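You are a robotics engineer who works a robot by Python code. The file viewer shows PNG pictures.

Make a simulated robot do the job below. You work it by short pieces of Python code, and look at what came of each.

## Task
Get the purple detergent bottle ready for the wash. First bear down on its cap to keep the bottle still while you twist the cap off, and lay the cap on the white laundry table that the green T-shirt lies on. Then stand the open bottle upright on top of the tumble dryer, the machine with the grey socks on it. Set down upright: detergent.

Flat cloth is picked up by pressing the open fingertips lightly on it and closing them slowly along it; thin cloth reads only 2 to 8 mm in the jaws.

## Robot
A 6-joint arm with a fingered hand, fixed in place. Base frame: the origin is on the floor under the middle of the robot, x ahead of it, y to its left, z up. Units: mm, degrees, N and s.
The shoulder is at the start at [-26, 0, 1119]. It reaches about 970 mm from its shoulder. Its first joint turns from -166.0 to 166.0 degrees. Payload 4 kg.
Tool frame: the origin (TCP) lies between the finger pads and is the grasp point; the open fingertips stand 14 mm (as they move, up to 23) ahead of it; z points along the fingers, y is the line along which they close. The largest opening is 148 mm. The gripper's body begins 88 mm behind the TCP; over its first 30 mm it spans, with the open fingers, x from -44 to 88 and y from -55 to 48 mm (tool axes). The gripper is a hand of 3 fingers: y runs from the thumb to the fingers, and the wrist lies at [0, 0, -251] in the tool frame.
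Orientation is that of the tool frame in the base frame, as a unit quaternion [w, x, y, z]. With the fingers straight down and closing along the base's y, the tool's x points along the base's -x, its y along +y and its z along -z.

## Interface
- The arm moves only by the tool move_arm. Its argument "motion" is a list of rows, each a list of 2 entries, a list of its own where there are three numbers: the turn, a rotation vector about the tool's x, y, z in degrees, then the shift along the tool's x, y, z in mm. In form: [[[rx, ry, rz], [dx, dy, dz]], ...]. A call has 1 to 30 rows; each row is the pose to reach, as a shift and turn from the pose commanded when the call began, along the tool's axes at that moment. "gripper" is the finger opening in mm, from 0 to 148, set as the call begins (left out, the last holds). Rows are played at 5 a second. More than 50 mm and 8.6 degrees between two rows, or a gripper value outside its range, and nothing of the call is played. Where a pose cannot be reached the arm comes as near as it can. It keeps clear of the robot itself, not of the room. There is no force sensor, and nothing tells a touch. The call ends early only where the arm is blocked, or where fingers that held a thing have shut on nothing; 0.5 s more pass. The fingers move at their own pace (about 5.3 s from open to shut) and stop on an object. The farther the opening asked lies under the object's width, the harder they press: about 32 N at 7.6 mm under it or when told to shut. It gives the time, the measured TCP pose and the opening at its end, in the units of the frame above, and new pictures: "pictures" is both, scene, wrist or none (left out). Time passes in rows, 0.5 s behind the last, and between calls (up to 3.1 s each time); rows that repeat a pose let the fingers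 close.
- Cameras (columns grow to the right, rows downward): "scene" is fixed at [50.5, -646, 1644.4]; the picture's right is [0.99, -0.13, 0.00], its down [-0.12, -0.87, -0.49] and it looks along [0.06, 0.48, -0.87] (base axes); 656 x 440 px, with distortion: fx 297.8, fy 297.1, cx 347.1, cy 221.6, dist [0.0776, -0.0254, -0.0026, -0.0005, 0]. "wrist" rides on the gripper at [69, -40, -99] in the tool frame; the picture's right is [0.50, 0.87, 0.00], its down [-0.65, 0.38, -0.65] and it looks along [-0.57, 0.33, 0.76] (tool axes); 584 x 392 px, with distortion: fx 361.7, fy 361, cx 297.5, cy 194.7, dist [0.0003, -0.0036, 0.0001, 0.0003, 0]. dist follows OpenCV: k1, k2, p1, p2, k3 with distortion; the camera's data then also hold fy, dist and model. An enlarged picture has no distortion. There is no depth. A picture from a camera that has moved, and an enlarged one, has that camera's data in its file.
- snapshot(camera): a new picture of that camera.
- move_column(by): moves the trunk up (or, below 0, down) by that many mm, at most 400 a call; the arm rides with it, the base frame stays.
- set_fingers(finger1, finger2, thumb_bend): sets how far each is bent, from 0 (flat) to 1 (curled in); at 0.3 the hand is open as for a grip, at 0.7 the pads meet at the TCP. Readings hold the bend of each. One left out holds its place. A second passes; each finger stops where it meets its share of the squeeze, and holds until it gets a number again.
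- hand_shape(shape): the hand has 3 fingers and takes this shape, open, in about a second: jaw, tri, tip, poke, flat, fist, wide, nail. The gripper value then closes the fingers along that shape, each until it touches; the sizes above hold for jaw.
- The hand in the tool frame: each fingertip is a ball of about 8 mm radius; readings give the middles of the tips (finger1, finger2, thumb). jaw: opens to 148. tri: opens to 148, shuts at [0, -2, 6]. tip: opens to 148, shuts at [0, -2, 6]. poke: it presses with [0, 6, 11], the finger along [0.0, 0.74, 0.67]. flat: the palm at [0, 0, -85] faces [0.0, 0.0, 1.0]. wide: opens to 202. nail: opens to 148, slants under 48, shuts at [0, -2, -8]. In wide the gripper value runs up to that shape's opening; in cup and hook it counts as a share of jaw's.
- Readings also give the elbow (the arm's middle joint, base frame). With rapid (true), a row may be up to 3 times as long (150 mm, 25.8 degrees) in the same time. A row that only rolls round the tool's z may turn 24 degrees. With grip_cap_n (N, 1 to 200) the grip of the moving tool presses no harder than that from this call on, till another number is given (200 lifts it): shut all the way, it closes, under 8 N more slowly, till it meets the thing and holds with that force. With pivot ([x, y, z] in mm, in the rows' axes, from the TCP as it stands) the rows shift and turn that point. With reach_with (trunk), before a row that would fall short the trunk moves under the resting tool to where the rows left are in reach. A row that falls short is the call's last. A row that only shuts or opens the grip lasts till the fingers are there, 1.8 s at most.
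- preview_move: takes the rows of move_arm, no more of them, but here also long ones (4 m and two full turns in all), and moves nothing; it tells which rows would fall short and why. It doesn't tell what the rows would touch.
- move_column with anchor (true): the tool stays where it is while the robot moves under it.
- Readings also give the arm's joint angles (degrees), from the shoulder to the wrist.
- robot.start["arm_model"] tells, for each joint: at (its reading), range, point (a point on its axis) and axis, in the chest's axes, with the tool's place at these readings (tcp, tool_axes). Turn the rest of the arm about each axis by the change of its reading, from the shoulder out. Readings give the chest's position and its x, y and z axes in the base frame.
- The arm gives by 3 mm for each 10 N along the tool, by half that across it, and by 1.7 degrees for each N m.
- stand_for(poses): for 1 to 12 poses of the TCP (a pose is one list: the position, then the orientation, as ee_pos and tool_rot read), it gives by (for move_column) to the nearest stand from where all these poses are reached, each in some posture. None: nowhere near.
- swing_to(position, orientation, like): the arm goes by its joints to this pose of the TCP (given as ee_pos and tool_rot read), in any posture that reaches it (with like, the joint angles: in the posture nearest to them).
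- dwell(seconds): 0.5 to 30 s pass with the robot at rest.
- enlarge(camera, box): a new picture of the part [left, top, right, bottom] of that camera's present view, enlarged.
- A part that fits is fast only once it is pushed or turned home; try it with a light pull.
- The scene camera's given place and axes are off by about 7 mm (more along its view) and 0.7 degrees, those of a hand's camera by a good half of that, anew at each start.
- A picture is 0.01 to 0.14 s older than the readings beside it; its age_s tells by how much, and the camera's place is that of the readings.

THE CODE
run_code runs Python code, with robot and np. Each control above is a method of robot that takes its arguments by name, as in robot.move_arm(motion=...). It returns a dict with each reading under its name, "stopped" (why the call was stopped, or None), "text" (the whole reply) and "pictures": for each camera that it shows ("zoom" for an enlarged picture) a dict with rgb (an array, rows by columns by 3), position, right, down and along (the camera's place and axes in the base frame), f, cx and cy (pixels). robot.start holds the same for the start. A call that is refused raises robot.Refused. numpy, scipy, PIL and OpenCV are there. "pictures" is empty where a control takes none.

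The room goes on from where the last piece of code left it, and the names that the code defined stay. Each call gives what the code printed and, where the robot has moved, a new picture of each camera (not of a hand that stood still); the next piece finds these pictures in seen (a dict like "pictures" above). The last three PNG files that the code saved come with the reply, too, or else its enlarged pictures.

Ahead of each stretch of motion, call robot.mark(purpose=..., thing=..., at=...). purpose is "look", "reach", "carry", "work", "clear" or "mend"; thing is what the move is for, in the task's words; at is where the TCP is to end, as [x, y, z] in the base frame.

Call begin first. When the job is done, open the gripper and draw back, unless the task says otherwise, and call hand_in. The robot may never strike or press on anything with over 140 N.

Request:
begin()

```text
The code runs in /workdir/runs/start0.
time_s: 0.0
ee_pos: [-30.0, -344.4, 1316.4]
tool_rot: [0.0, 0.0, 1.0, 0.0]
finger_gap: 147.7
shape: jaw
bend: [0.3, 0.3, 0.3]
fingertips: [[71.2, 40.9, 6.4], [-70.7, 40.4, 6.0], [0.4, -81.8, 6.0]]
joint angles: [100.8, -4.4, 0.0, 89.7, 7.9, 96.2, 170.0]
elbow: [24.5, -13.1, 1490.7]
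trunk travel left (down, up): [-269.0, 48.0]
chest position: [-56.1, 0.3, 1123.5]
chest axes: [[0.9904, 0.0, -0.1381], [0.0, 1.0, 0.0], [0.1381, 0.0, 0.9904]]
at 0 s; pictures: scene, wrist
```

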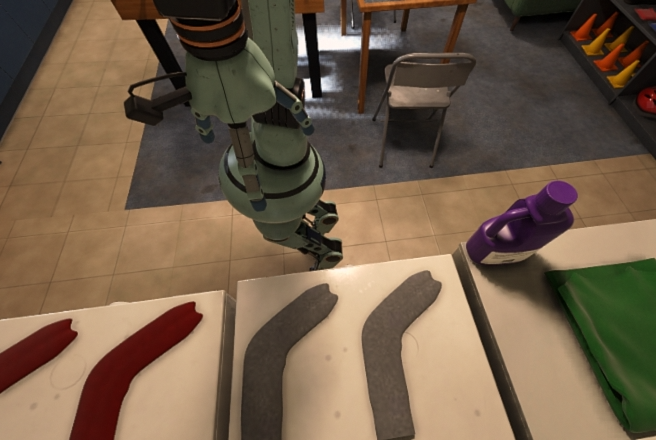

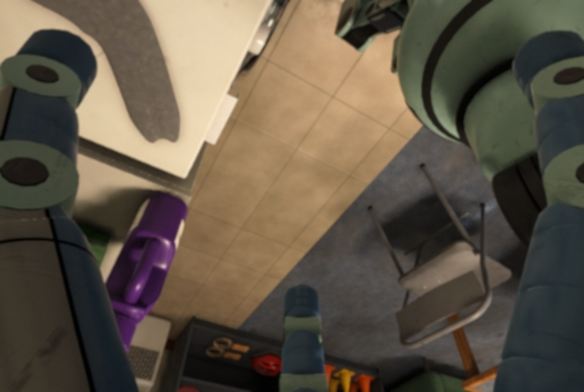

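```python
import json
s=robot.start
for k,v in s.items():
    if k=='pictures':
        for c,p in v.items():
            print(c,{a:(b if a!='rgb' else b.shape) for a,b in p.items()})
    else: print(k,v)
z=robot.enlarge(camera='scene',box=[450,160,610,290])
print({a:(b if a!='rgb' else b.shape) for a,b in z['pictures']['zoom'].items()})
z2=robot.enlarge(camera='wrist',box=[60,170,260,392])
print({a:(b if a!='rgb' else b.shape) for a,b in z2['pictures']['zoom'].items()})
z3=robot.enlarge(camera='scene',box=[200,160,656,440])
```

```text
stopped None
text time_s: 0.0
ee_pos: [-30.0, -344.4, 1316.4]
tool_rot: [0.0, 0.0, 1.0, 0.0]
finger_gap: 147.7
shape: jaw
bend: [0.3, 0.3, 0.3]
fingertips: [[71.2, 40.9, 6.4], [-70.7, 40.4, 6.0], [0.4, -81.8, 6.0]]
joint angles: [100.8, -4.4, 0.0, 89.7, 7.9, 96.2, 170.0]
elbow: [24.5, -13.1, 1490.7]
trunk travel left (down, up): [-269.0, 48.0]
chest position: [-56.1, 0.3, 1123.5]
chest axes: [[0.9904, 0.0, -0.1381], [0.0, 1.0, 0.0], [0.1381, 0.0, 0.9904]]
time_s 0.0
ee_pos [-30.0, -344.4, 1316.4]
tool_rot [0.0, 0.0, 1.0, 0.0]
finger_gap 147.7
shape jaw
bend [0.3, 0.3, 0.3]
fingertips [[71.2, 40.9, 6.4], [-70.7, 40.4, 6.0], [0.4, -81.8, 6.0]]
joint angles [100.8, -4.4, 0.0, 89.7, 7.9, 96.2, 170.0]
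elbow [24.5, -13.1, 1490.7]
trunk travel left (down, up) [-269.0, 48.0]
chest position [-56.1, 0.3, 1123.5]
chest axes [[0.9904, 0.0, -0.1381], [0.0, 1.0, 0.0], [0.1381, 0.0, 0.9904]]
scene {'position': array([  50.5, -646. , 1644.4]), 'right': array([ 0.9912, -0.1327,  0.    ]), 'down': array([-0.1159, -0.8656, -0.4871]), 'along': array([ 0.0647,  0.4828, -0.8733]), 'f': 297.8, 'cx': 347.1, 'cy': 221.6, 'fy': 297.1, 'dist': array([ 0.0776, -0.0254, -0.0026, -0.0005,  0.    ]), 'model': 'radial', 'age_s': 0.043, 'rgb': (440, 656, 3)}
wrist {'position': array([ -98.2, -384.5, 1414.8]), 'right': array([-4.991e-01,  8.665e-01,  3.000e-04]), 'down': array([0.6561, 0.3777, 0.6534]), 'along': array([ 0.5661,  0.3264, -0.757 ]), 'f': 361.7, 'cx': 297.5, 'cy': 194.7, 'fy': 361.0, 'dist': array([ 0.0003, -0.0036,  0.0001,  0.0003,  0.    ]), 'model': 'radial', 'age_s': 0.045, 'rgb': (392, 584, 3)}
arm_model {'at': [100.78, -4.41, 0.0, 89.65, 7.88, 96.2, 169.96], 'range': [[-164.0, 164.0], [-84.0, 118.0], [0.0, 0.0], [2.0, 147.0], [-164.0, 164.0], [-115.0, 115.0], [-172.0, 172.0]], 'point': [[30.0, 0.0, -167.5], [30.0, 0.0, 0.0], [31.6, 8.5, 112.0], [28.3, -8.9, 376.2], [8.3, -114.1, 423.3], [-35.6, -344.2, 442.8], [-25.8, -344.2, 373.4]], 'axis': [[0.0, 0.0, -1.0], [0.9823, -0.1871, 0.0], [0.0, 0.0, 0.0], [0.9823, -0.1871, 0.0], [-0.1864, -0.979, 0.083], [0.9752, -0.1742, 0.1366], [0.1387, 0.0, -0.9903]], 'slides': [False, False, False, False, False, False, False], 'tcp': [-0.8, -344.2, 194.5], 'tool_axes': [[-0.9903, -0.0003, -0.1387], [-0.0003, 1.0, 0.0], [0.1387, 0.0, -0.9903]]}
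{'position': array([  50.5, -646. , 1644.4]), 'right': array([ 0.9912, -0.1327,  0.    ]), 'down': array([-0.1159, -0.8656, -0.4871]), 'along': array([ 0.0647,  0.4828, -0.8733]), 'f': 1025.9, 'cx': -282.1, 'cy': 209.6, 'age_s': 0.043, 'rgb': (444, 656, 3)}
{'position': array([ -98.2, -384.5, 1414.8]), 'right': array([-4.991e-01,  8.665e-01,  3.000e-04]), 'down': array([0.6561, 0.3777, 0.6534]), 'along': array([ 0.5661,  0.3264, -0.757 ]), 'f': 635.6, 'cx': 529.4, 'cy': 43.4, 'age_s': 0.045, 'rgb': (391, 584, 3)}
at 0 s; pictures: 002_zoom.png, 003_zoom.png, 004_zoom.png
```

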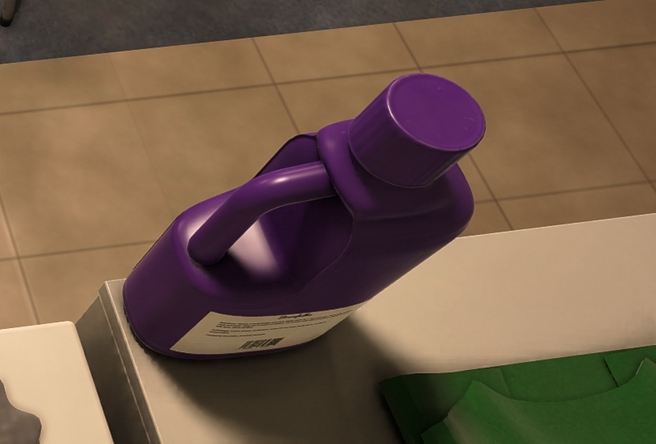

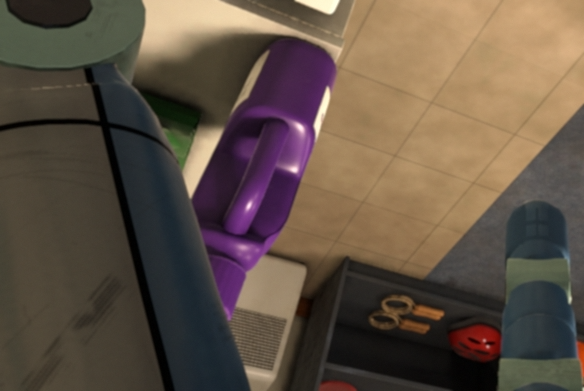

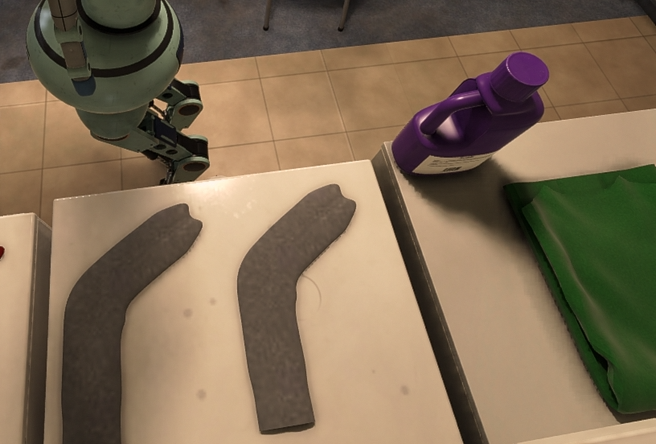

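```python
import cv2
from PIL import Image
from scipy.spatial.transform import Rotation as Rot
def ray(p,u,v):
    if 'dist' in p and p.get('dist') is not None:
        K=np.array([[p['f'],0,p['cx']],[0,p.get('fy',p['f']),p['cy']],[0,0,1]])
        x,y=cv2.undistortPoints(np.array([[[u,v]]],float),K,np.array(p['dist'],float))[0,0]
    else:
        x=(u-p['cx'])/p['f']; y=(v-p['cy'])/p['f']
    d=np.array(p['right'])*x+np.array(p['down'])*y+np.array(p['along'])
    return np.array(p['position'],float),d/np.linalg.norm(d)
def proj(p,P):
    P=np.atleast_2d(np.array(P,float))-p['position']
    c=np.stack([P@p['right'],P@p['down'],P@p['along']],1)
    K=np.array([[p['f'],0,p['cx']],[0,p.get('fy',p['f']),p['cy']],[0,0,1]])
    d=np.array(p['dist'],float) if p.get('dist') is not None else np.zeros(5)
    return cv2.projectPoints(c,np.zeros(3),np.zeros(3),K,d)[0][:,0]
def onz(p,u,v,z):
    o,d=ray(p,u,v); return o+d*(z-o[2])/d[2]
def tri(obs):
    A=np.zeros((3,3));b=np.zeros(3);R=[]
    for p,u,v in obs:
        o,d=ray(p,u,v);M=np.eye(3)-np.outer(d,d);A+=M;b+=M@o;R.append((o,M))
    X=np.linalg.solve(A,b)
    return X.round(1),[round(float(np.linalg.norm(M@(X-o))),1) for o,M in R]
def zoom(cam,box):
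    return robot.enlarge(camera=cam,box=box)['pictures']['zoom']
np.set_printoptions(suppress=True,precision=2)
S0=s['pictures']['scene'];W0=s['pictures']['wrist']
ZS=z['pictures']['zoom'];ZW=z2['pictures']['zoom'];ZS3=z3['pictures']['zoom']
A1=zoom('wrist',[120,90,260,230])
A2=zoom('scene',[400,220,510,300])
A3=zoom('scene',[515,170,605,240])
```

```text
at 0 s; pictures: 005_zoom.png, 006_zoom.png, 007_zoom.png
```

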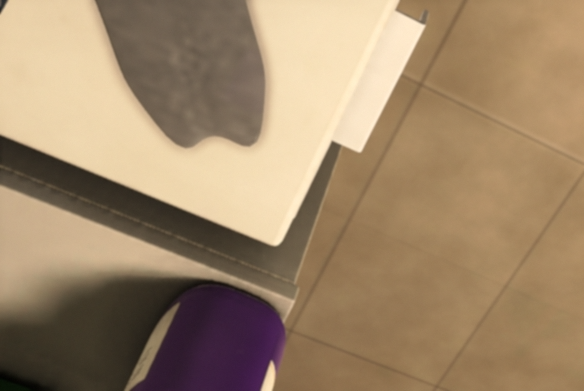

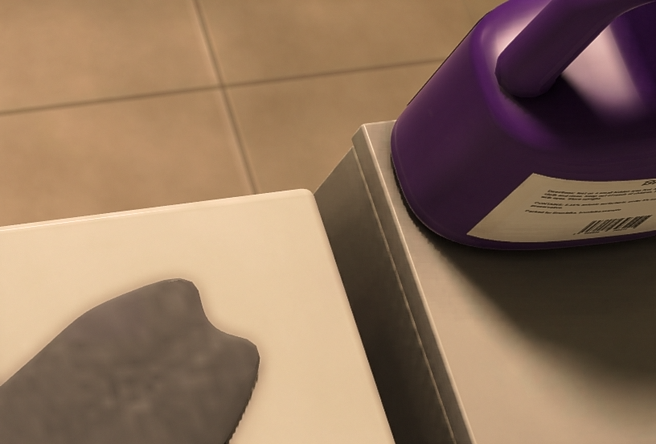

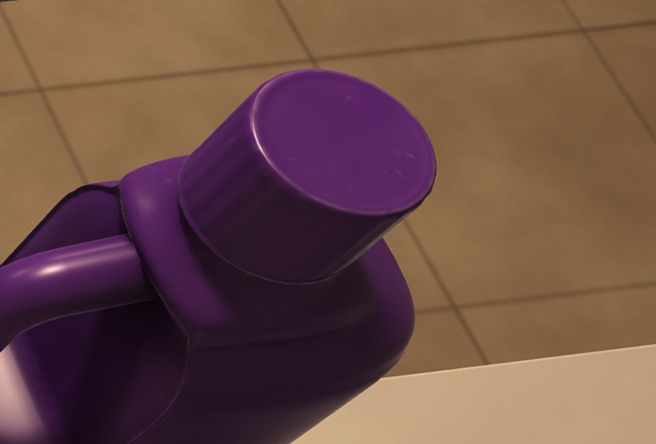

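```python
print('dryer corner',tri([(A1,279,246),(A2,311,190)]))
print('sock tip a',tri([(A1,254,146),(A2,187,280)]))
print('sock tip b',tri([(A1,184,147),(A2,256,345)]))
print('sock notch',tri([(A1,216,136),(A2,210,324)]))
print('table corner',tri([(A1,295,299),(A2,363,125)]))
print('table corner low',tri([(A1,298,287),(A2,352,141)]))
print('handle top',tri([(ZW,237,225),(ZS,325,178)]))
print('handle bottom',tri([(ZW,275,122),(ZS,202,250)]))
print('cap base',tri([(ZW,225,257),(ZS,356,160)]))
for zc in (1080,1100,1120,1140,1160,1180):
    pts=[(252,115),(262,87),(290,72),(320,70),(360,80),(400,105),(425,135),(436,170),(425,200),(395,213),(350,211),(300,188),(267,156)]
    P=np.array([onz(A3,u,v,zc) for u,v in pts])
    A=np.c_[2*P[:,:2],np.ones(len(P))];b=(P[:,:2]**2).sum(1)
    c=np.linalg.lstsq(A,b,rcond=None)[0];r=np.sqrt(c[2]+c[0]**2+c[1]**2)
    print(zc,c[:2],r,(np.linalg.norm(P[:,:2]-c[:2],axis=1)-r).std())
```

```text
dryer corner (array([ 384.1, -357.1,  863.9]), [0.8, 0.8])
sock tip a (array([ 306.7, -397.5,  872. ]), [1.5, 1.5])
sock tip b (array([ 330. , -434.8,  872.6]), [0.5, 0.5])
sock notch (array([ 312.2, -420.4,  871. ]), [1.5, 1.5])
table corner (array([ 415.1, -331.5,  876.1]), [0.4, 0.4])
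table corner low (array([ 413.4, -333.3,  863.9]), [0.9, 0.9])
handle top (array([ 481.1, -363. , 1079.2]), [0.7, 0.7])
handle bottom (array([ 434.5, -366.1,  991.7]), [2.6, 2.6])
cap base (array([ 486.8, -364.1, 1106.6]), [2.0, 2.0])
1080 [ 576.05 -323.03] 30.740937570025196 0.7037300489727757
1100 [ 557.42 -334.47] 29.651605976462648 0.6787927687115403
1120 [ 538.8  -345.92] 28.562274382919924 0.6538554884502394
1140 [ 520.18 -357.36] 27.47294278936629 0.6289182081890168
1160 [ 501.55 -368.81] 26.383611195812794 0.6039809279277458
1180 [ 482.93 -380.25] 25.29427960225428 0.5790436476664753
at 0 s; pictures: none, as the robot has not moved
```

```python
def topdown(p,z,x0,x1,y0,y1,sc=1.0,name='td.png',step=50):
    xs=np.arange(x0,x1,1/sc);ys=np.arange(y1,y0,-1/sc)
    X,Y=np.meshgrid(xs,ys)
    uv=proj(p,np.c_[X.ravel(),Y.ravel(),np.full(X.size,z)]).reshape(X.shape+(2,)).astype(np.float32)
    im=cv2.remap(np.ascontiguousarray(p['rgb']),uv[...,0],uv[...,1],cv2.INTER_CUBIC)
    ov=im.copy()
    for x in range(int(np.ceil(x0/step))*step,int(x1),step):
        u=int((x-x0)*sc);cv2.line(ov,(u,0),(u,im.shape[0]),(0,200,255),1)
    for y in range(int(np.ceil(y0/step))*step,int(y1),step):
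        v=int((y1-y)*sc);cv2.line(ov,(0,v),(im.shape[1],v),(0,200,255),1)
    im=cv2.addWeighted(im,.7,ov,.3,0)
    for x in range(int(np.ceil(x0/step))*step,int(x1),step):
        cv2.putText(im,str(x),(int((x-x0)*sc)+2,12),0,.38,(0,255,255),1)
    for y in range(int(np.ceil(y0/step))*step,int(y1),step):
        cv2.putText(im,str(y),(2,int((y1-y)*sc)-2),0,.38,(0,255,255),1)
    Image.fromarray(im).save(name)
topdown(S0,870,-200,850,-850,-250,1.0,'td.png')
topdown(ZS,876,380,660,-480,-280,3.0,'td2.png',20)
```

```text
at 0 s; pictures: td.png, td2.png
```

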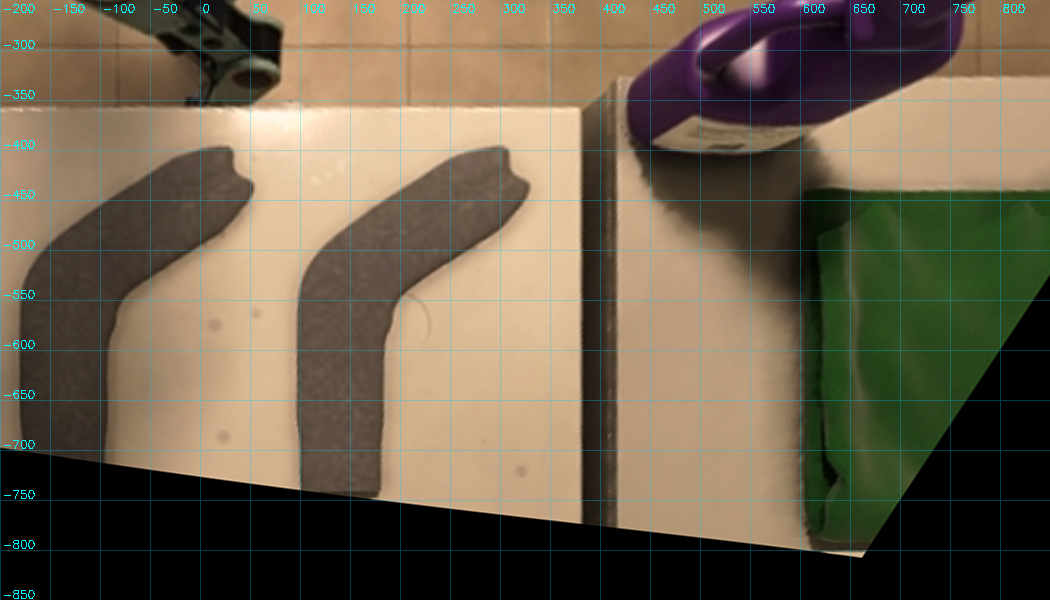

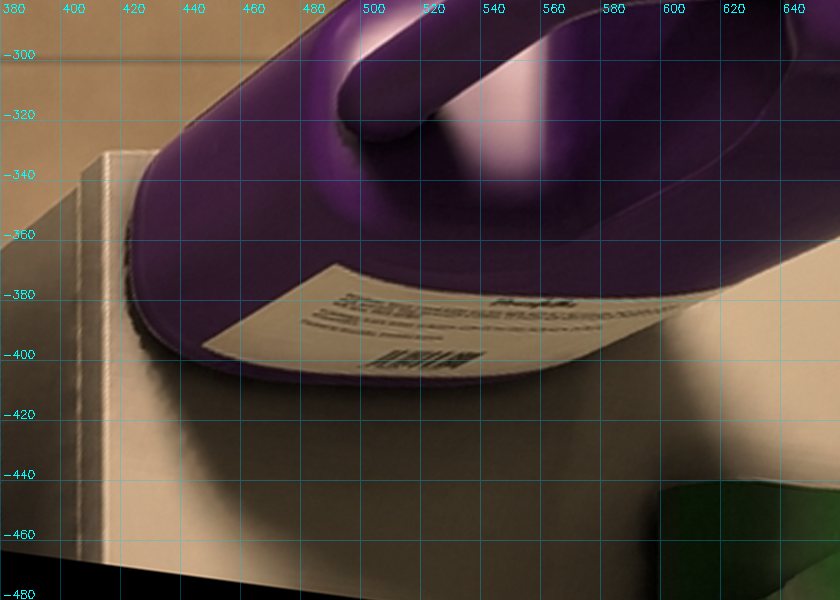

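```python
def Rdown(yaw): # yaw about base z from the start orientation
    return Rot.from_euler('z',yaw,degrees=True)*Rot.from_quat([0,1,0,0])
def q_of(R):
    x,y,z,w=R.as_quat();return [float(w),float(x),float(y),float(z)]
def R_of(q): return Rot.from_quat([q[1],q[2],q[3],q[0]])
def sf(ps):
    try:
        r=robot.stand_for(poses=[list(map(float,p))+q_of(R) for p,R in ps]);return r['text']
    except robot.Refused as e: return str(e)
for p in [(511,-365,1130),(511,-365,1190),(511,-365,1220),(511,-365,1250),(480,-500,900),(480,-520,900),(490,-550,900),(500,-600,900),(480,-520,1190),(285,-600,1115),(285,-600,1160),(285,-640,1115),(0,-620,1115)]:
    print(p,sf([(p,Rdown(120))]))
```

```text
(511, -365, 1130) by: None
(511, -365, 1190) by: None
(511, -365, 1220) by: None
(511, -365, 1250) by: None
(480, -500, 900) by: None
(480, -520, 900) by: None
(490, -550, 900) by: None
(500, -600, 900) by: None
(480, -520, 1190) by: None
(285, -600, 1115) by: None
(285, -600, 1160) by: None
(285, -640, 1115) by: None
(0, -620, 1115) by: 0.0
at 0 s; pictures: scene, wrist
```

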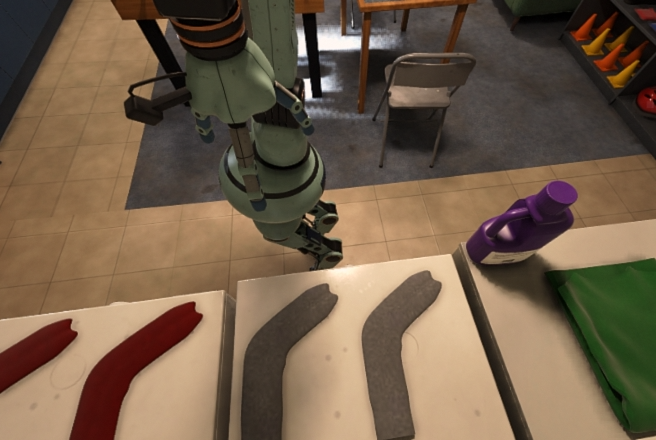

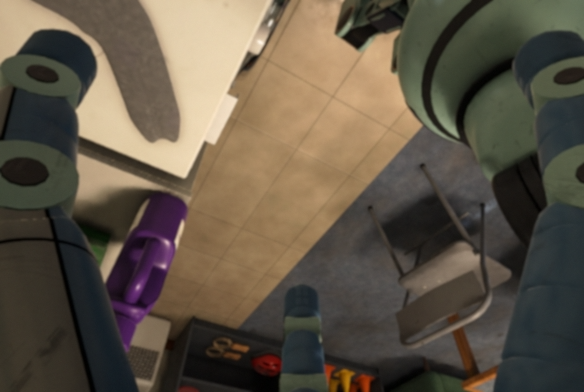

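```python
am=s['arm_model']
AT=np.array(am['at']);RG=np.array(am['range']);PT=np.array(am['point']);AX=np.array(am['axis'])
from scipy.optimize import least_squares
def fk(q,cp,ca,allpts=False):
    R=np.eye(3);t=np.zeros(3);pts=[]
    for i in range(7):
        pts.append(R@PT[i]+t)
        if i==2: continue
        Ri=Rot.from_rotvec(AX[i]/np.linalg.norm(AX[i])*np.radians(q[i]-AT[i])).as_matrix()
        t=t+R@(PT[i]-Ri@PT[i]);R=R@Ri
    C=np.array(ca).T
    p=C@(R@np.array(am['tcp'])+t)+cp
    Rt=C@R@np.array(am['tool_axes']).T
    if allpts: return p,Rt,np.array([C@x+cp for x in pts])
    return p,Rt
cp0=np.array(s['chest position']);ca0=np.array(s['chest axes'])
print(fk(AT,cp0,ca0,True))
def ik(p,R,q0,cp=cp0,ca=ca0):
    idx=[0,1,3,4,5,6]
    def f(x):
        q=np.zeros(7);q[idx]=x
        pp,Rt=fk(q,cp,ca)
        return np.r_[pp-p,Rot.from_matrix(Rt@R.as_matrix().T).as_rotvec()*2000]
    r=least_squares(f,np.clip(np.array(q0,float)[idx],RG[idx,0]+.1,RG[idx,1]-.1),bounds=(RG[idx,0],RG[idx,1]))
    q=np.zeros(7);q[idx]=r.x
    return q.round(1),round(float(np.linalg.norm(r.fun)),1)
for p in [(511,-365,1130),(511,-365,1190),(480,-500,900),(285,-600,1115),(0,-620,1115)]:
    print(p,ik(np.array(p),Rdown(120),[40,40,0,40,0,90,100]))
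def rel(p,R,p0,R0):
    return [list(map(float,(R0.inv()*R).as_rotvec(degrees=True))),list(map(float,R0.inv().apply(np.array(p,float)-p0)))]
P0=np.array(s['ee_pos']);R0=R_of(s['tool_rot'])
for p in [(511,-365,1130),(511,-365,1190),(480,-500,900)]:
    print(robot.preview_move(motion=[rel(p,Rdown(120),P0,R0)])['text'])
```

```text
(array([ -30.03, -343.9 , 1316.24]), array([[-1., -0.,  0.],
       [-0.,  1.,  0.],
       [-0.,  0., -1.]]), array([[ -49.52,    0.3 ,  953.47],
       [ -26.39,    0.3 , 1119.36],
       [  -9.34,    8.8 , 1230.06],
       [  23.88,   -8.6 , 1492.18],
       [  10.58, -113.8 , 1541.59],
       [ -30.21, -343.9 , 1566.97],
       [ -30.09, -343.9 , 1496.88]]))
(511, -365, 1130) (array([ 36.4,  41.7,   0. ,  41.5,   4.7,  90.4, 113.9]), 0.0)
(511, -365, 1190) (array([ 36.8,  51.4,   0. ,  12.1,   5.1, 110.1, 115.2]), 0.8)
(480, -500, 900) (array([ 45.2,  66.2,   0. ,  32.6,   5.8,  75.6, 103.7]), 0.0)
(285, -600, 1115) (array([65.4, 54.6,  0. , 24.7,  7.3, 97.3, 85.7]), 0.0)
(0, -620, 1115) (array([90.7, 40.7,  0. , 57.5,  8. , 82. , 58.1]), 0.0)
every row is in reach
fingertips at the last pose, as now bent (base frame): [[511.0, -447.0, 1124.0], [440.0, -324.0, 1124.0], [582.0, -324.0, 1124.0]]
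every row is in reach
fingertips at the last pose, as now bent (base frame): [[511.0, -447.0, 1184.0], [440.0, -324.0, 1184.0], [582.0, -324.0, 1184.0]]
every row is in reach
fingertips at the last pose, as now bent (base frame): [[481.0, -582.0, 894.0], [410.0, -459.0, 894.0], [552.0, -459.0, 894.0]]
at 0 s; pictures: scene, wrist
```

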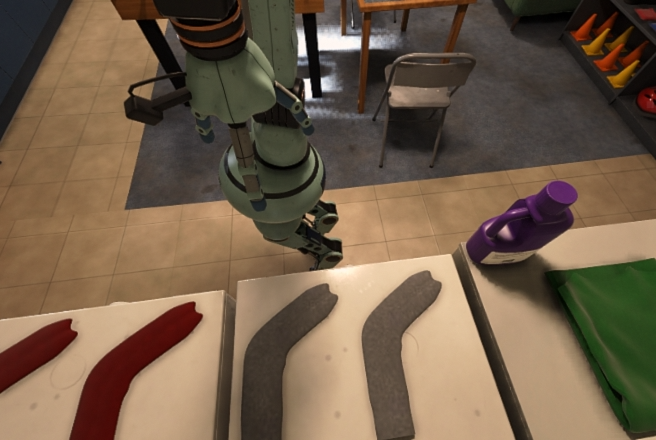

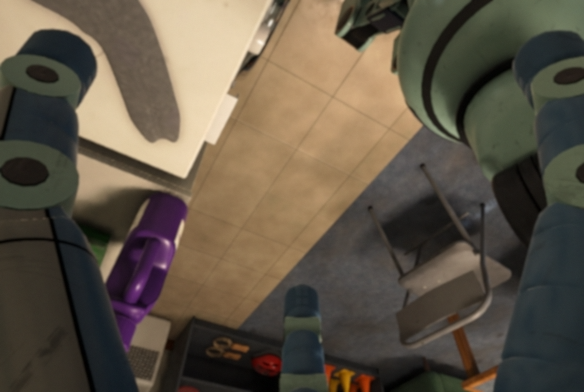

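```python
for p in [(511,-365,1200),(511,-365,1210),(511,-365,1220),(511,-365,1235),(511,-365,1250),(511,-365,1270),(480,-520,900),(480,-540,900),(480,-570,900),(480,-620,900),(285,-600,1150),(285,-600,1180),(285,-630,1115),(285,-660,1115)]:
    print(p,robot.preview_move(motion=[rel(p,Rdown(120),P0,R0)])['text'].split('fingertips at')[0])
```

```text
(511, -365, 1200) would fall short: row 1 (row 1: the arm is stretched; short by 10.0 mm and 2.0 degrees; no clear posture reaches the last pose from here; it does with the tool turned by [-4.0, -14.0, 0.0] degrees about the base axes; with reach_with the robot looks for a place from which the rows are in reach)

(511, -365, 1210) would fall short: row 1 (row 1: the arm is stretched; short by 17.0 mm and 3.0 degrees; no clear posture reaches the last pose from here; it does with the tool turned by [-8.0, -29.0, 0.0] degrees about the base axes; with reach_with the robot looks for a place from which the rows are in reach)

(511, -365, 1220) would fall short: row 1 (row 1: joint 5 at its end (1 is at the shoulder); short by 23.0 mm and 5.0 degrees; no clear posture reaches the last pose from here; it does with the tool turned by [-8.0, -29.0, 0.0] degrees about the base axes; with reach_with the robot looks for a place from which the rows are in reach)

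(511, -365, 1235) would fall short: row 1 (row 1: joint 5 at its end (1 is at the shoulder); short by 33.0 mm and 7.0 degrees; no clear posture reaches the last pose from here; it does with the tool turned by [-8.0, -29.0, 0.0] degrees about the base axes; with reach_with the robot looks for a place from which the rows are in reach)

(511, -365, 1250) would fall short: row 1 (row 1: joint 5 at its end (1 is at the shoulder); short by 43.0 mm and 10.0 degrees; no clear posture reaches the last pose from here; it does with the tool turned by [-8.0, -29.0, 0.0] degrees about the base axes; with reach_with the robot looks for a place from which the rows are in reach)

(511, -365, 1270) would fall short: row 1 (row 1: joint 5 at its end (1 is at the shoulder); short by 59.0 mm and 13.0 degrees; no clear posture reaches the last pose from here; it does with the tool turned by [-8.0, -29.0, 0.0] degrees about the base axes; with reach_with the robot looks for a place from which the rows are in reach)

(480, -520, 900) would fall short: row 1 (row 1: the arm is stretched; short by 5.0 mm and 1.0 degrees; no clear posture reaches the last pose from here; it does with the tool turned by [-4.0, -14.0, 0.0] degrees about the base axes; with reach_with the robot looks for a place from which the rows are in reach)

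(480, -540, 900) would fall short: row 1 (row 1: the arm is stretched; short by 26.0 mm and 4.0 degrees; no clear posture reaches the last pose from here; it does with the tool turned by [-8.0, -29.0, 0.0] degrees about the base axes; with reach_with the robot looks for a place from which the rows are in reach)

(480, -570, 900) would fall short: row 1 (row 1: the arm is stretched; short by 55.0 mm and 10.0 degrees; no clear posture reaches the last pose from here; it does with the tool turned by [-8.0, -29.0, 0.0] degrees about the base axes; with reach_with the robot looks for a place from which the rows are in reach)

(480, -620, 900) would fall short: row 1 (row 1: the arm is stretched; short by 109.0 mm and 18.0 degrees; no clear posture reaches the last pose from here; with reach_with the robot looks for a place from which the rows are in reach)

(285, -600, 1150) would fall short: row 1 (row 1: the arm is stretched; short by 14.0 mm and 4.0 degrees; no clear posture reaches the last pose from here; it does with the tool turned by [-13.0, -8.0, 0.0] degrees about the base axes; with reach_with the robot looks for a place from which the rows are in reach)

(285, -600, 1180) would fall short: row 1 (row 1: the arm is stretched; short by 32.0 mm and 9.0 degrees; no clear posture reaches the last pose from here; it does with the tool turned by [-8.0, -29.0, 0.0] degrees about the base axes; with reach_with the robot looks for a place from which the rows are in reach)

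(285, -630, 1115) would fall short: row 1 (row 1: the arm is stretched; short by 32.0 mm and 8.0 degrees; no clear posture reaches the last pose from here; it does with the tool turned by [-8.0, -29.0, 0.0] degrees about the base axes; with reach_with the robot looks for a place from which the rows are in reach)

(285, -660, 1115) would fall short: row 1 (row 1: the arm is stretched; short by 70.0 mm and 18.0 degrees; no clear posture reaches the last pose from here; it does with the tool turned by [-26.0, -15.0, 0.0] degrees about the base axes; with reach_with the robot looks for a place from which the rows are in reach)
at 0 s; pictures: scene, wrist
```

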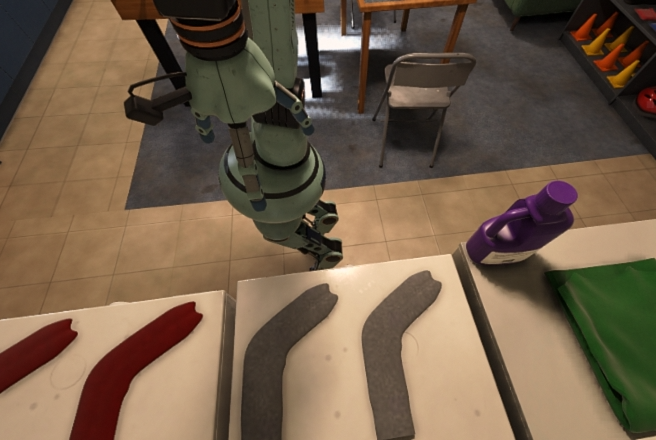

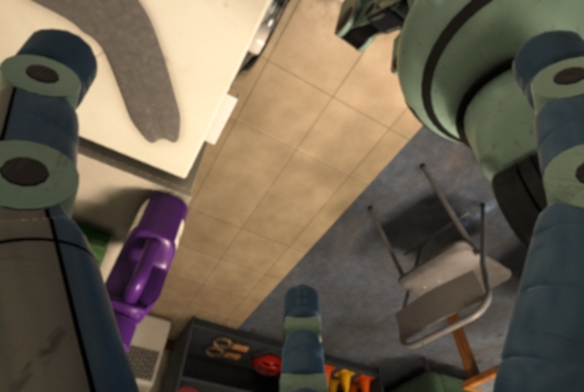

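```python
sh=np.array([-26,0.])
for tgt,zz in [((511,-365),1200),((511,-365),1130),((480,-520),900),((285,-600),1130)]:
    d=np.array(tgt)-sh;L=np.linalg.norm(d);d/=L
    out=[]
    for r in np.arange(570,720,10):
        xy=sh+d*r
        out.append((int(r),sf([((xy[0],xy[1],zz),Rdown(120))]).replace('by: ','')))
    print(tgt,zz,round(L),out)
```

```text
(511, -365) 1200 649 [(570, '0.0'), (580, '0.0'), (590, '0.0'), (600, '0.0'), (610, 'None'), (620, 'None'), (630, 'None'), (640, 'None'), (650, 'None'), (660, 'None'), (670, 'None'), (680, 'None'), (690, 'None'), (700, 'None'), (710, 'None')]
(511, -365) 1130 649 [(570, '0.0'), (580, '0.0'), (590, '0.0'), (600, '0.0'), (610, '0.0'), (620, '0.0'), (630, '0.0'), (640, 'None'), (650, 'None'), (660, 'None'), (670, 'None'), (680, 'None'), (690, 'None'), (700, 'None'), (710, 'None')]
(480, -520) 900 726 [(570, '0.0'), (580, '0.0'), (590, '0.0'), (600, '0.0'), (610, '0.0'), (620, '0.0'), (630, '0.0'), (640, '0.0'), (650, '0.0'), (660, '0.0'), (670, '0.0'), (680, '0.0'), (690, 'None'), (700, 'None'), (710, 'None')]
(285, -600) 1130 676 [(570, '0.0'), (580, '0.0'), (590, '0.0'), (600, '0.0'), (610, '0.0'), (620, '0.0'), (630, '0.0'), (640, 'None'), (650, 'None'), (660, 'None'), (670, 'None'), (680, 'None'), (690, 'None'), (700, 'None'), (710, 'None')]
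at 0 s; pictures: scene, wrist
```

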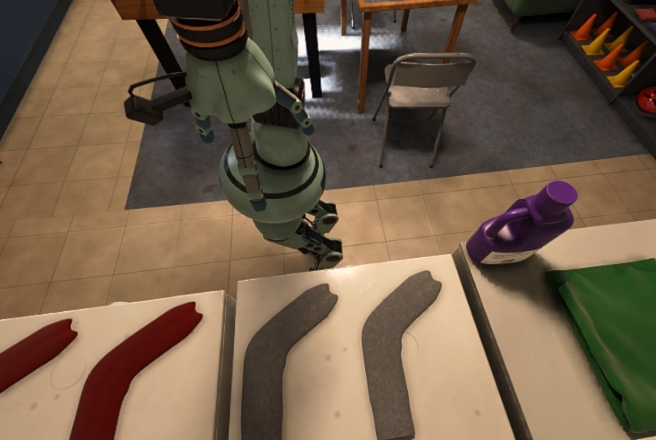

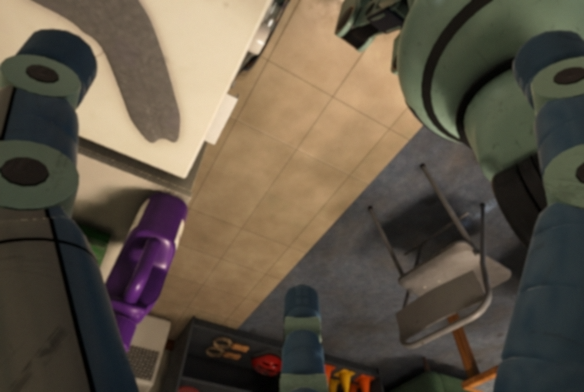

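```python
for zz in (2020,2040,2050,2060,2070,2080,2090,2100,2110,2120):
    print(zz,sf([((0,0,zz),Rot.identity())]),end='; ')
print()
for zz in (700,600,500):
    print(zz,[(x,sf([((x,0,zz),Rdown(180))])[4:]) for x in range(560,760,15)])
```

```text
2020 by: 0.0; 2040 by: 0.0; 2050 by: 0.0; 2060 by: None; 2070 by: None; 2080 by: None; 2090 by: None; 2100 by: None; 2110 by: None; 2120 by: None; 
700 [(560, '-200.0'), (575, '-200.0'), (590, '-200.0'), (605, '-200.0'), (620, '-200.0'), (635, '-200.0'), (650, '-200.0'), (665, 'None'), (680, 'None'), (695, 'None'), (710, 'None'), (725, 'None'), (740, 'None'), (755, 'None')]
600 [(560, '-200.0'), (575, '-200.0'), (590, '-200.0'), (605, '-200.0'), (620, '-200.0'), (635, '-200.0'), (650, '-200.0'), (665, 'None'), (680, 'None'), (695, 'None'), (710, 'None'), (725, 'None'), (740, 'None'), (755, 'None')]
500 [(560, '-200.0'), (575, '-200.0'), (590, '-200.0'), (605, '-200.0'), (620, '-200.0'), (635, '-200.0'), (650, 'None'), (665, 'None'), (680, 'None'), (695, 'None'), (710, 'None'), (725, 'None'), (740, 'None'), (755, 'None')]
at 0 s; pictures: scene, wrist
```

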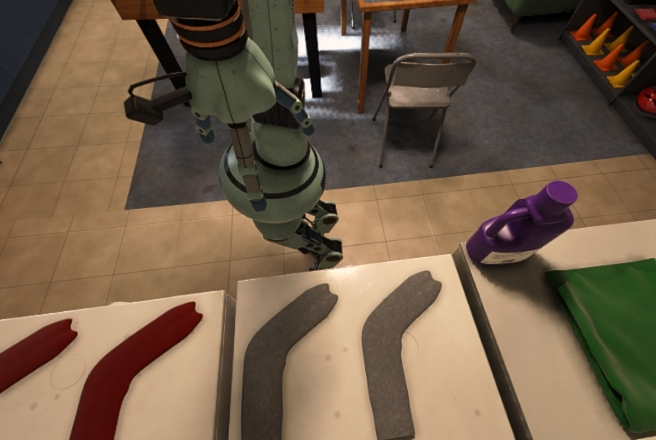

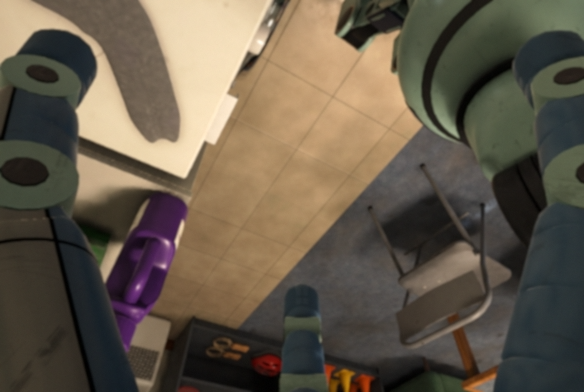

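```python
def show(r):
    print({k:r[k] for k in ('time_s','ee_pos','tool_rot','finger_gap','bend','fingertips','joint angles','chest position','stopped') if k in r})
    R=R_of(r['tool_rot']);M=R.as_matrix();print('tool z',M[:,2].round(4).tolist(),'yaw',round(np.degrees(np.arctan2(-M[1,0],-M[0,0])),1))
robot.mark(purpose='reach',thing='cap of the detergent bottle',at=[511,-365,1138])
r=robot.move_column(by=46,anchor=True);print(r['text'])
CP=np.array(r['ee_pos']);CR=R_of(r['tool_rot'])
cp1=np.array(r['chest position']);ca1=np.array(r['chest axes'])
print(fk(np.array(r['joint angles']),cp1,ca1,True))
for p,y in [((511,-365,1135),70),((511,-365,1200),70),((511,-365,1220),70),((470,-490,908),120),((285,-600,1115),120),((285,-600,1150),120)]:
    print(p,ik(np.array(p),Rdown(y),[40,40,0,40,0,90,100],cp1,ca1))
```

```text
time_s: 1.5
ee_pos: [-31.2, -344.1, 1315.5]
tool_rot: [0.001, 0.0, 1.0, 0.0]
finger_gap: 147.7
shape: jaw
bend: [0.3, 0.3, 0.3]
fingertips: [[71.2, 40.9, 6.4], [-70.7, 40.4, 6.0], [0.4, -81.8, 6.0]]
joint angles: [98.7, -5.6, 0.0, 98.3, 4.4, 88.0, 171.2]
elbow: [20.0, -0.6, 1538.3]
trunk travel left (down, up): [-315.0, 2.0]
chest position: [-39.4, 0.1, 1168.0]
chest axes: [[0.9971, 0.0, -0.076], [0.0, 1.0, 0.0], [0.076, 0.0, 0.9971]]
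(array([ -31.42, -344.12, 1315.88]), array([[-1.,  0.,  0.],
       [ 0.,  1.,  0.],
       [-0.,  0., -1.]]), array([[ -22.22,    0.1 ,  998.71],
       [  -9.49,    0.1 , 1165.72],
       [   0.65,   10.95, 1277.07],
       [  18.92,   -1.13, 1540.95],
       [   4.5 , -112.14, 1574.94],
       [ -31.84, -344.22, 1566.61],
       [ -31.65, -344.19, 1496.52]]))
(511, -365, 1135) (array([ 36. ,  40.8,   0. ,  55.5,   2.6,  80.2, 163.6]), 0.0)
(511, -365, 1200) (array([ 36.3,  41.4,   0. ,  43.7,   2.6,  91.4, 163.9]), 0.0)
(511, -365, 1220) (array([ 36.4,  42.4,   0. ,  38.4,   2.6,  95.7, 164. ]), 0.0)
(470, -490, 908) (array([ 45.7,  63.7,   0. ,  49.6,   3.5,  63.6, 102.9]), 0.0)
(285, -600, 1115) (array([65.1, 50.8,  0. , 43.1,  4. , 84.3, 84.6]), 0.0)
(285, -600, 1150) (array([65.3, 51.5,  0. , 35.9,  4. , 90.8, 84.8]), 0.0)
at 1 s; pictures: scene, wrist
```

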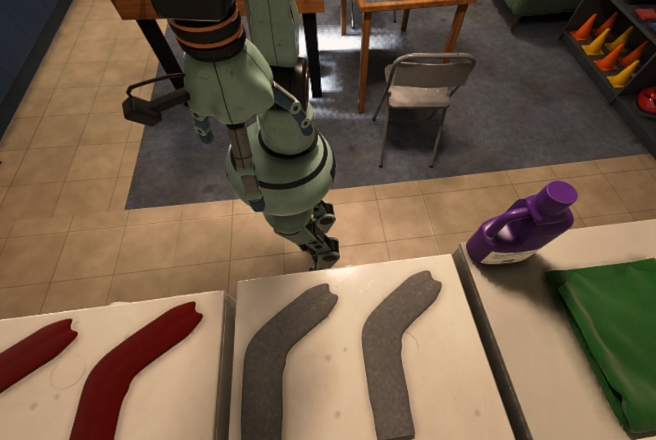

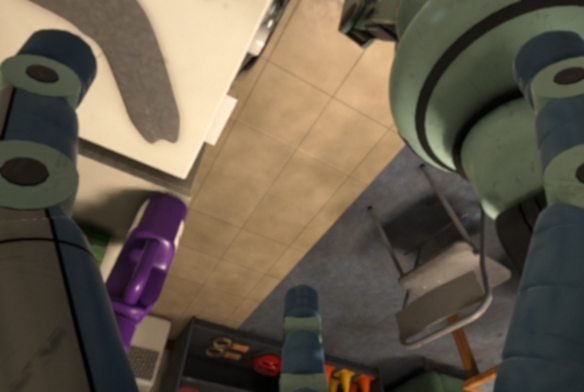

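```python
CR=Rdown(0)
from scipy.interpolate import PchipInterpolator
def ease(n,ramp=2.0):
    v=np.minimum(1,np.minimum((np.arange(n)+1)/(ramp+1),(n-np.arange(n))/(ramp+1)))
    return np.cumsum(v)/v.sum()
def path(wps,step=40,rstep=8,ramp=2.0):
    # wps: list of (x,y,z,yaw), first is the present one
    W=np.array(wps,float)
    d=np.maximum(np.linalg.norm(np.diff(W[:,:3],axis=0),axis=1)/step,np.abs(np.diff(W[:,3]))/rstep)
    t=np.r_[0,np.cumsum(d)];f=PchipInterpolator(t,W)
    n=max(1,int(np.ceil(t[-1])))
    while True:
        Q=f(np.r_[0,ease(n,ramp)]*t[-1])
        if np.linalg.norm(np.diff(Q[:,:3],axis=0),axis=1).max()<=step*1.05 and np.abs(np.diff(Q[:,3])).max()<=rstep*1.05: break
        n+=1
    return [(q[:3],Rdown(q[3])) for q in Q[1:]]
def rows(ps): return [rel(p,R,CP,CR) for p,R in ps]
def go(ps,check=True,**kw):
    global CP,CR,last
    m=rows(ps)
    if check:
        t=robot.preview_move(motion=m)['text']
        if not t.startswith('every row'): print(t);raise RuntimeError('short')
    r=robot.move_arm(motion=m,**kw);last=r
    CP,CR=np.array(ps[-1][0],float),ps[-1][1]
    show(r);print('cmd',CP,'err',np.array(r['ee_pos'])-CP)
    if r['stopped']: print(r['text'])
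    return r
ps=path([(*CP,0),(130,-350,1300,28),(300,-360,1262,51),(470,-372,1205,70)],step=45)
q=np.array(r['joint angles'])
for p,R in ps:
    q,e=ik(p,R,q,cp1,ca1);print(p,q,e)
robot.mark(purpose='reach',thing='cap of the detergent bottle',at=[511,-365,1138])
r=go(ps)
```

```text
[ -15.5  -344.53 1314.8 ] [ 96.   -5.9   0.   98.5   4.3  87.8 170.8] 0.0
[  15.82 -345.49 1312.76] [ 90.8  -6.    0.   98.6   4.4  87.5 170.2] 0.0
[  62.57 -347.17 1308.34] [ 83.1  -5.4   0.   98.1   4.3  86.7 169.6] 0.0
[ 109.04 -349.07 1302.76] [ 75.7  -3.8   0.   96.9   4.2  85.9 169.3] 0.0
[ 155.25 -351.22 1296.14] [ 68.9  -1.4   0.   94.8   4.1  85.  169. ] 0.0
[ 201.24 -353.76 1287.01] [ 62.8   1.9   0.   92.1   3.9  84.  168.6] 0.0
[ 246.95 -356.59 1276.02] [ 57.4   5.8   0.   88.6   3.7  83.2 167.9] 0.0
[ 292.29 -359.5  1264.07] [ 52.7  10.4   0.   84.3   3.5  82.7 166.9] 0.0
[ 337.24 -362.44 1251.4 ] [ 48.5  15.4   0.   79.1   3.3  82.6 165.6] 0.0
[ 381.84 -365.51 1237.24] [ 45.   21.    0.   72.8   3.1  83.1 164.1] 0.0
[ 426.1  -368.7  1221.71] [ 41.9  27.3   0.   65.1   2.9  84.4 162.4] 0.0
[ 455.41 -370.89 1210.69] [ 40.1  31.9   0.   59.    2.8  85.7 161.3] 0.0
[ 470. -372. 1205.] [ 39.2  34.4   0.   55.6   2.8  86.6 160.7] 0.0
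{'time_s': 4.6, 'ee_pos': [471.3, -370.9, 1207.0], 'tool_rot': [0.0, -0.574, 0.819, 0.001], 'finger_gap': 147.7, 'bend': [0.3, 0.3, 0.3], 'fingertips': [[71.2, 40.9, 6.4], [-70.7, 40.4, 6.0], [0.4, -81.8, 6.0]], 'joint angles': [39.1, 34.3, 0.0, 56.3, 2.6, 86.4, 160.7], 'chest position': [-37.0, 0.7, 1170.0], 'stopped': None}
tool z [-0.0011, 0.0016, -1.0] yaw 70.0
cmd [ 470. -372. 1205.] err [1.3 1.1 2. ]
at 5 s; pictures: scene, wrist
```

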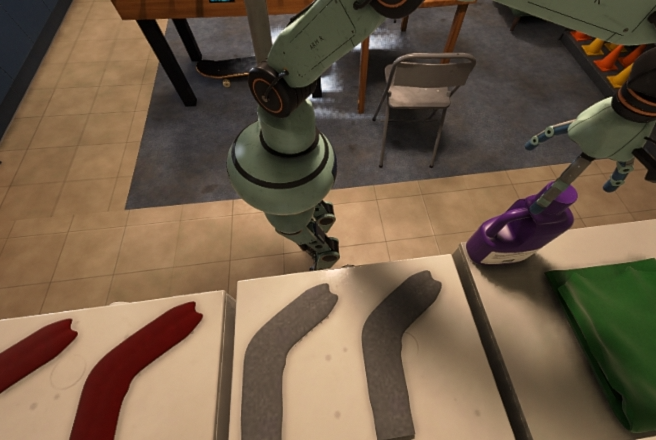

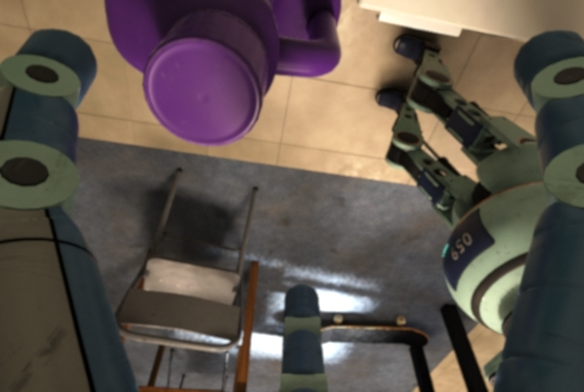

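```python
W1=seen['wrist'];S1=seen['scene'];r1=r
B1=zoom('wrist',[90,0,350,170])
B2=zoom('scene',[505,110,656,230])
def tips(r): return R_of(r['tool_rot']).apply(np.array(r['fingertips']))+np.array(r['ee_pos'])
def mark_img(p,Ps,name,rad=None,lines=None,sc=1):
    im=np.ascontiguousarray(p['rgb']).copy()
    if sc!=1: im=cv2.resize(im,None,fx=sc,fy=sc,interpolation=cv2.INTER_CUBIC)
    for P in Ps:
        uv=(proj(p,P)[0]+.5)*sc-.5
        rr=2 if rad is None else int(sc*rad*p['f']/((P-p['position'])@p['along']))
        cv2.circle(im,tuple(np.round(uv).astype(int)),rr,(0,255,0),1)
    for L in (lines or []):
        uv=(proj(p,L)+.5)*sc-.5
        cv2.polylines(im,[np.round(uv).astype(np.int32)],False,(255,255,0),1)
    Image.fromarray(im).save(name)
Image.fromarray(B1['rgb']).save('b1.png')
mark_img(B2,tips(r),'b2.png',8,sc=2)
mark_img(W1,tips(r),'w1.png',8,sc=2)
print(tips(r),proj(B2,tips(r)),proj(W1,tips(r)))
```

```text
[[ 408.55 -423.86 1200.59]
 [ 457.44 -290.65 1201.15]
 [ 548.05 -399.18 1200.87]] [[188.61 372.23]
 [166.84 143.12]
 [443.7  294.92]] [[541.81  49.5 ]
 [295.02 294.7 ]
 [ 49.07  49.04]]
at 5 s; pictures: b1.png, b2.png, w1.png
```

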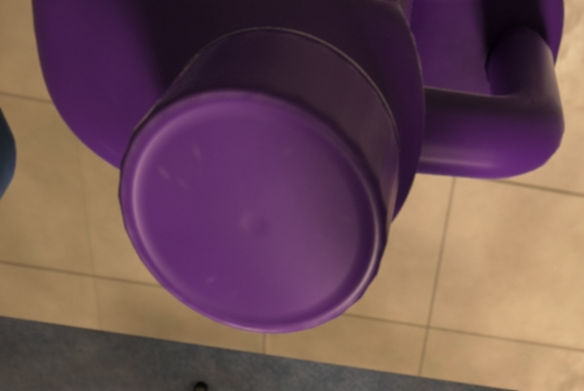

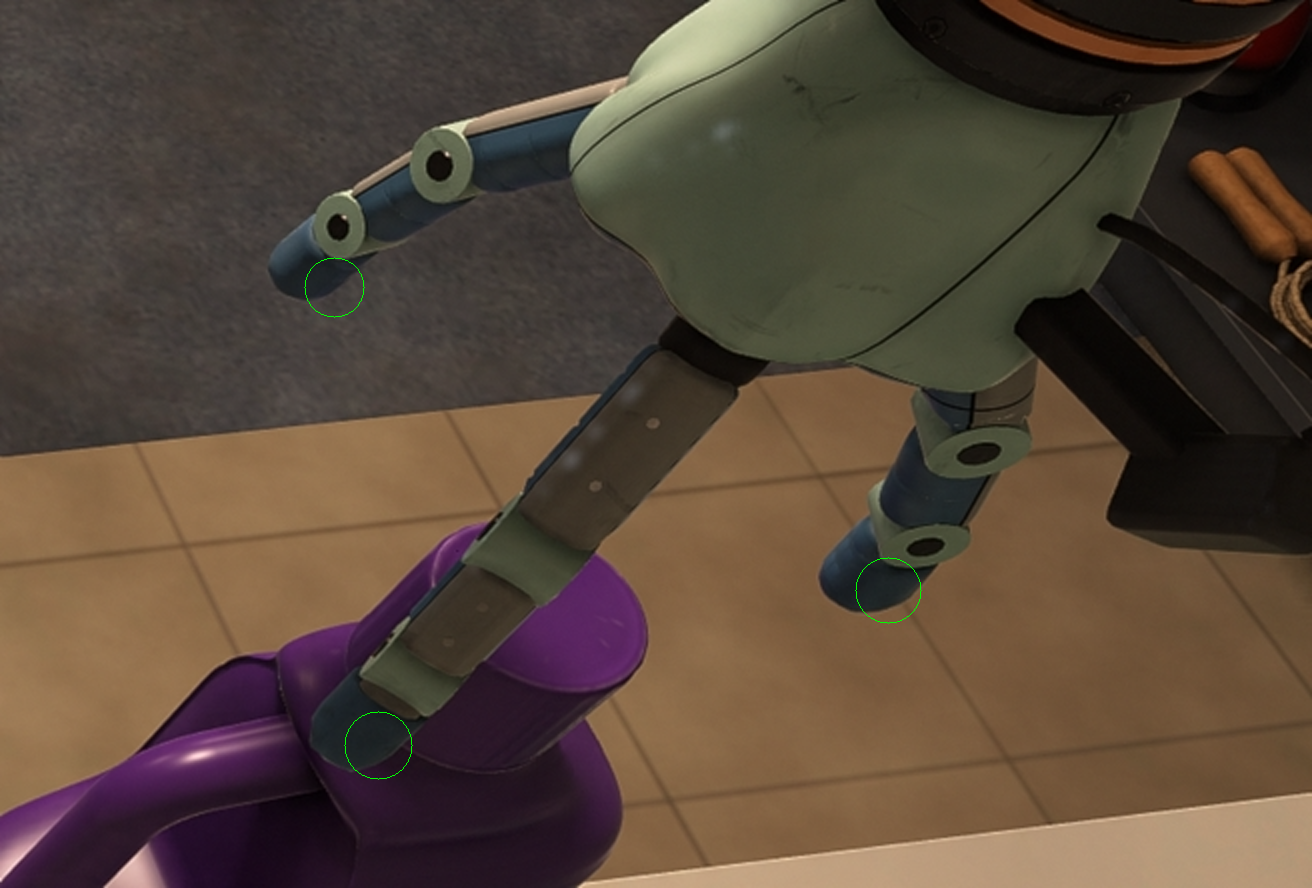

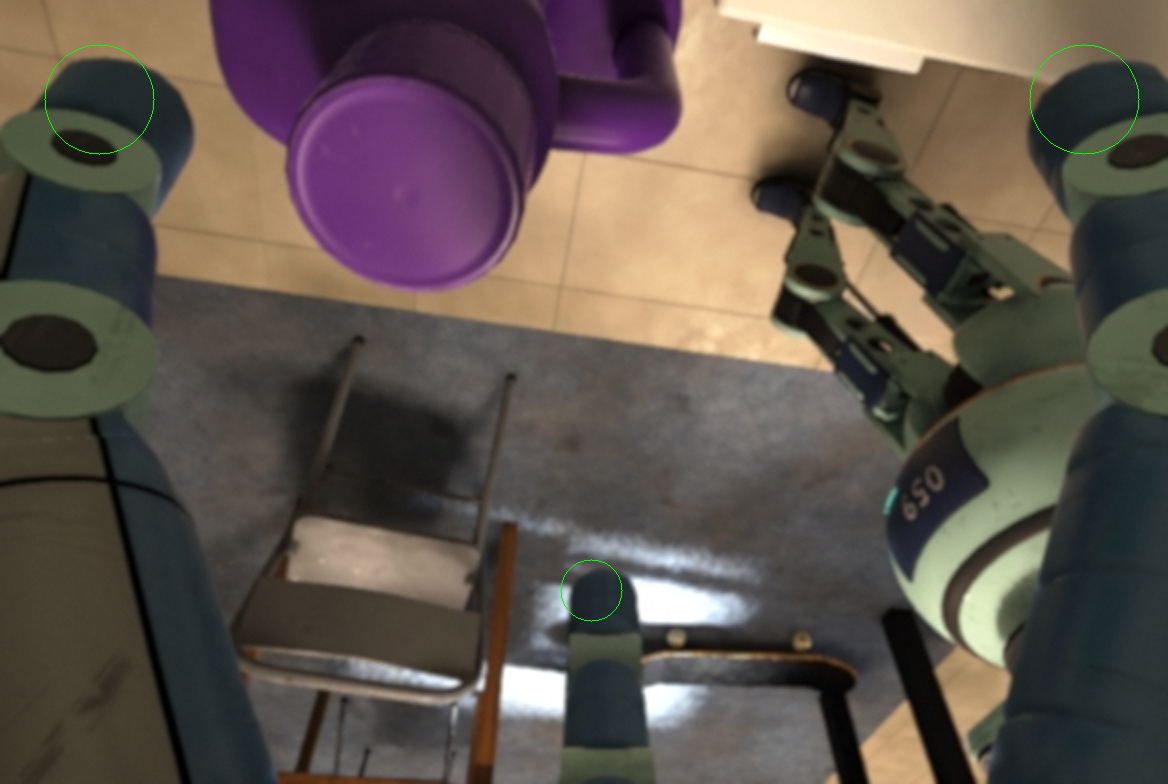

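```python
CAL={'s':np.zeros(6),'w':np.zeros(6)}
def kind(p): return 's' if np.linalg.norm(np.array(p['position'])-S0['position'])<1 else 'w'
def cor(p,cal=None):
    c=(cal or CAL)[kind(p)]
    M=np.stack([p['right'],p['down'],p['along']],1)
    M2=M@Rot.from_rotvec(c[3:],degrees=True).as_matrix()
    q=dict(p);q['position']=p['position']+M@c[:3];q['right'],q['down'],q['along']=M2.T
    return q
T=tips(r1)
known=[(B2,T[0],172.7,367.2),(B2,T[1],149.3,133.7),(B2,T[2],426.2,289.2),(W1,T[0],551,62),(W1,T[1],301.3,300.3),(W1,T[2],61,61)]
feats={'dryer':[(A1,279,246),(A2,311,190)],'socka':[(A1,254,146),(A2,187,280)],'sockb':[(A1,184,147),(A2,256,345)],'notch':[(A1,216,136),(A2,210,324)],
'table':[(A1,295,299),(A2,363,125)],'cap':[(B1,255,224),(A3,344,142)]}
def ba():
    names=list(feats);X0=np.concatenate([tri(feats[n])[0] for n in names])
    def res(x):
        cal={'s':x[:6],'w':x[6:12]};out=list(x[:6]/[4,4,7,.45,.45,.45])+list(x[6:12]/[2.5,2.5,4,.25,.25,.25])
        def e(p,P,u,v,sg):
            o,d=ray(cor(p,cal),u,v);w=P-o;return list((w-d*(w@d))/sg)
        for p,P,u,v in known: out+=e(p,P,u,v,.8)
        for i,n in enumerate(names):
            for p,u,v in feats[n]: out+=e(p,x[12+3*i:15+3*i],u,v,1.2)
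        return np.array(out)
    o=least_squares(res,np.r_[np.zeros(12),X0],diff_step=None,x_scale=1.0,jac='3-point')
    CAL['s']=o.x[:6];CAL['w']=o.x[6:12];print(CAL,o.cost)
    for i,n in enumerate(names): print(n,o.x[12+3*i:15+3*i])
ba()
def circ(p,pts,zc):
    P=np.array([onz(p,u,v,zc) for u,v in pts])
    A=np.c_[2*P[:,:2],np.ones(len(P))];b=(P[:,:2]**2).sum(1)
    c=np.linalg.lstsq(A,b,rcond=None)[0];r=np.sqrt(c[2]+c[0]**2+c[1]**2)
    return c[:2],round(r,1),round((np.linalg.norm(P[:,:2]-c[:2],axis=1)-r).std(),2)
pw=[(120,190),(132,135),(170,100),(225,88),(290,103),(350,148),(386,215),(375,275),(330,320),(265,333),(200,312),(145,262)]
for zc in (1140,1145,1150,1155,1160,1165):
    print(zc,circ(cor(A3),pts,zc),circ(cor(B1),pw,zc))
```

```text
{'s': array([ 4.13, -1.65,  3.12, -0.43,  0.45,  0.12]), 'w': array([-3.02, -3.53, -0.69, -0.19,  0.04, -0.08])} 7.373888006854975
dryer [ 399.55 -358.51  847.21]
socka [ 319.86 -399.87  856.03]
sockb [ 342.97 -438.11  857.75]
notch [ 325.09 -423.37  855.64]
table [ 431.43 -332.31  859.55]
cap [ 516.76 -368.86 1150.83]
1140 (array([ 526.75, -362.95]), np.float64(27.4), np.float64(0.61)) (array([ 518.94, -362.63]), np.float64(28.4), np.float64(0.34))
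1145 (array([ 522.06, -365.74]), np.float64(27.1), np.float64(0.6)) (array([ 518.  , -365.28]), np.float64(27.5), np.float64(0.33))
1150 (array([ 517.36, -368.54]), np.float64(26.8), np.float64(0.6)) (array([ 517.05, -367.93]), np.float64(26.6), np.float64(0.32))
1155 (array([ 512.67, -371.33]), np.float64(26.5), np.float64(0.59)) (array([ 516.11, -370.58]), np.float64(25.8), np.float64(0.31))
1160 (array([ 507.97, -374.12]), np.float64(26.3), np.float64(0.58)) (array([ 515.17, -373.23]), np.float64(24.9), np.float64(0.3))
1165 (array([ 503.28, -376.92]), np.float64(26.0), np.float64(0.58)) (array([ 514.23, -375.89]), np.float64(24.1), np.float64(0.29))
at 5 s; pictures: none, as the robot has not moved
```

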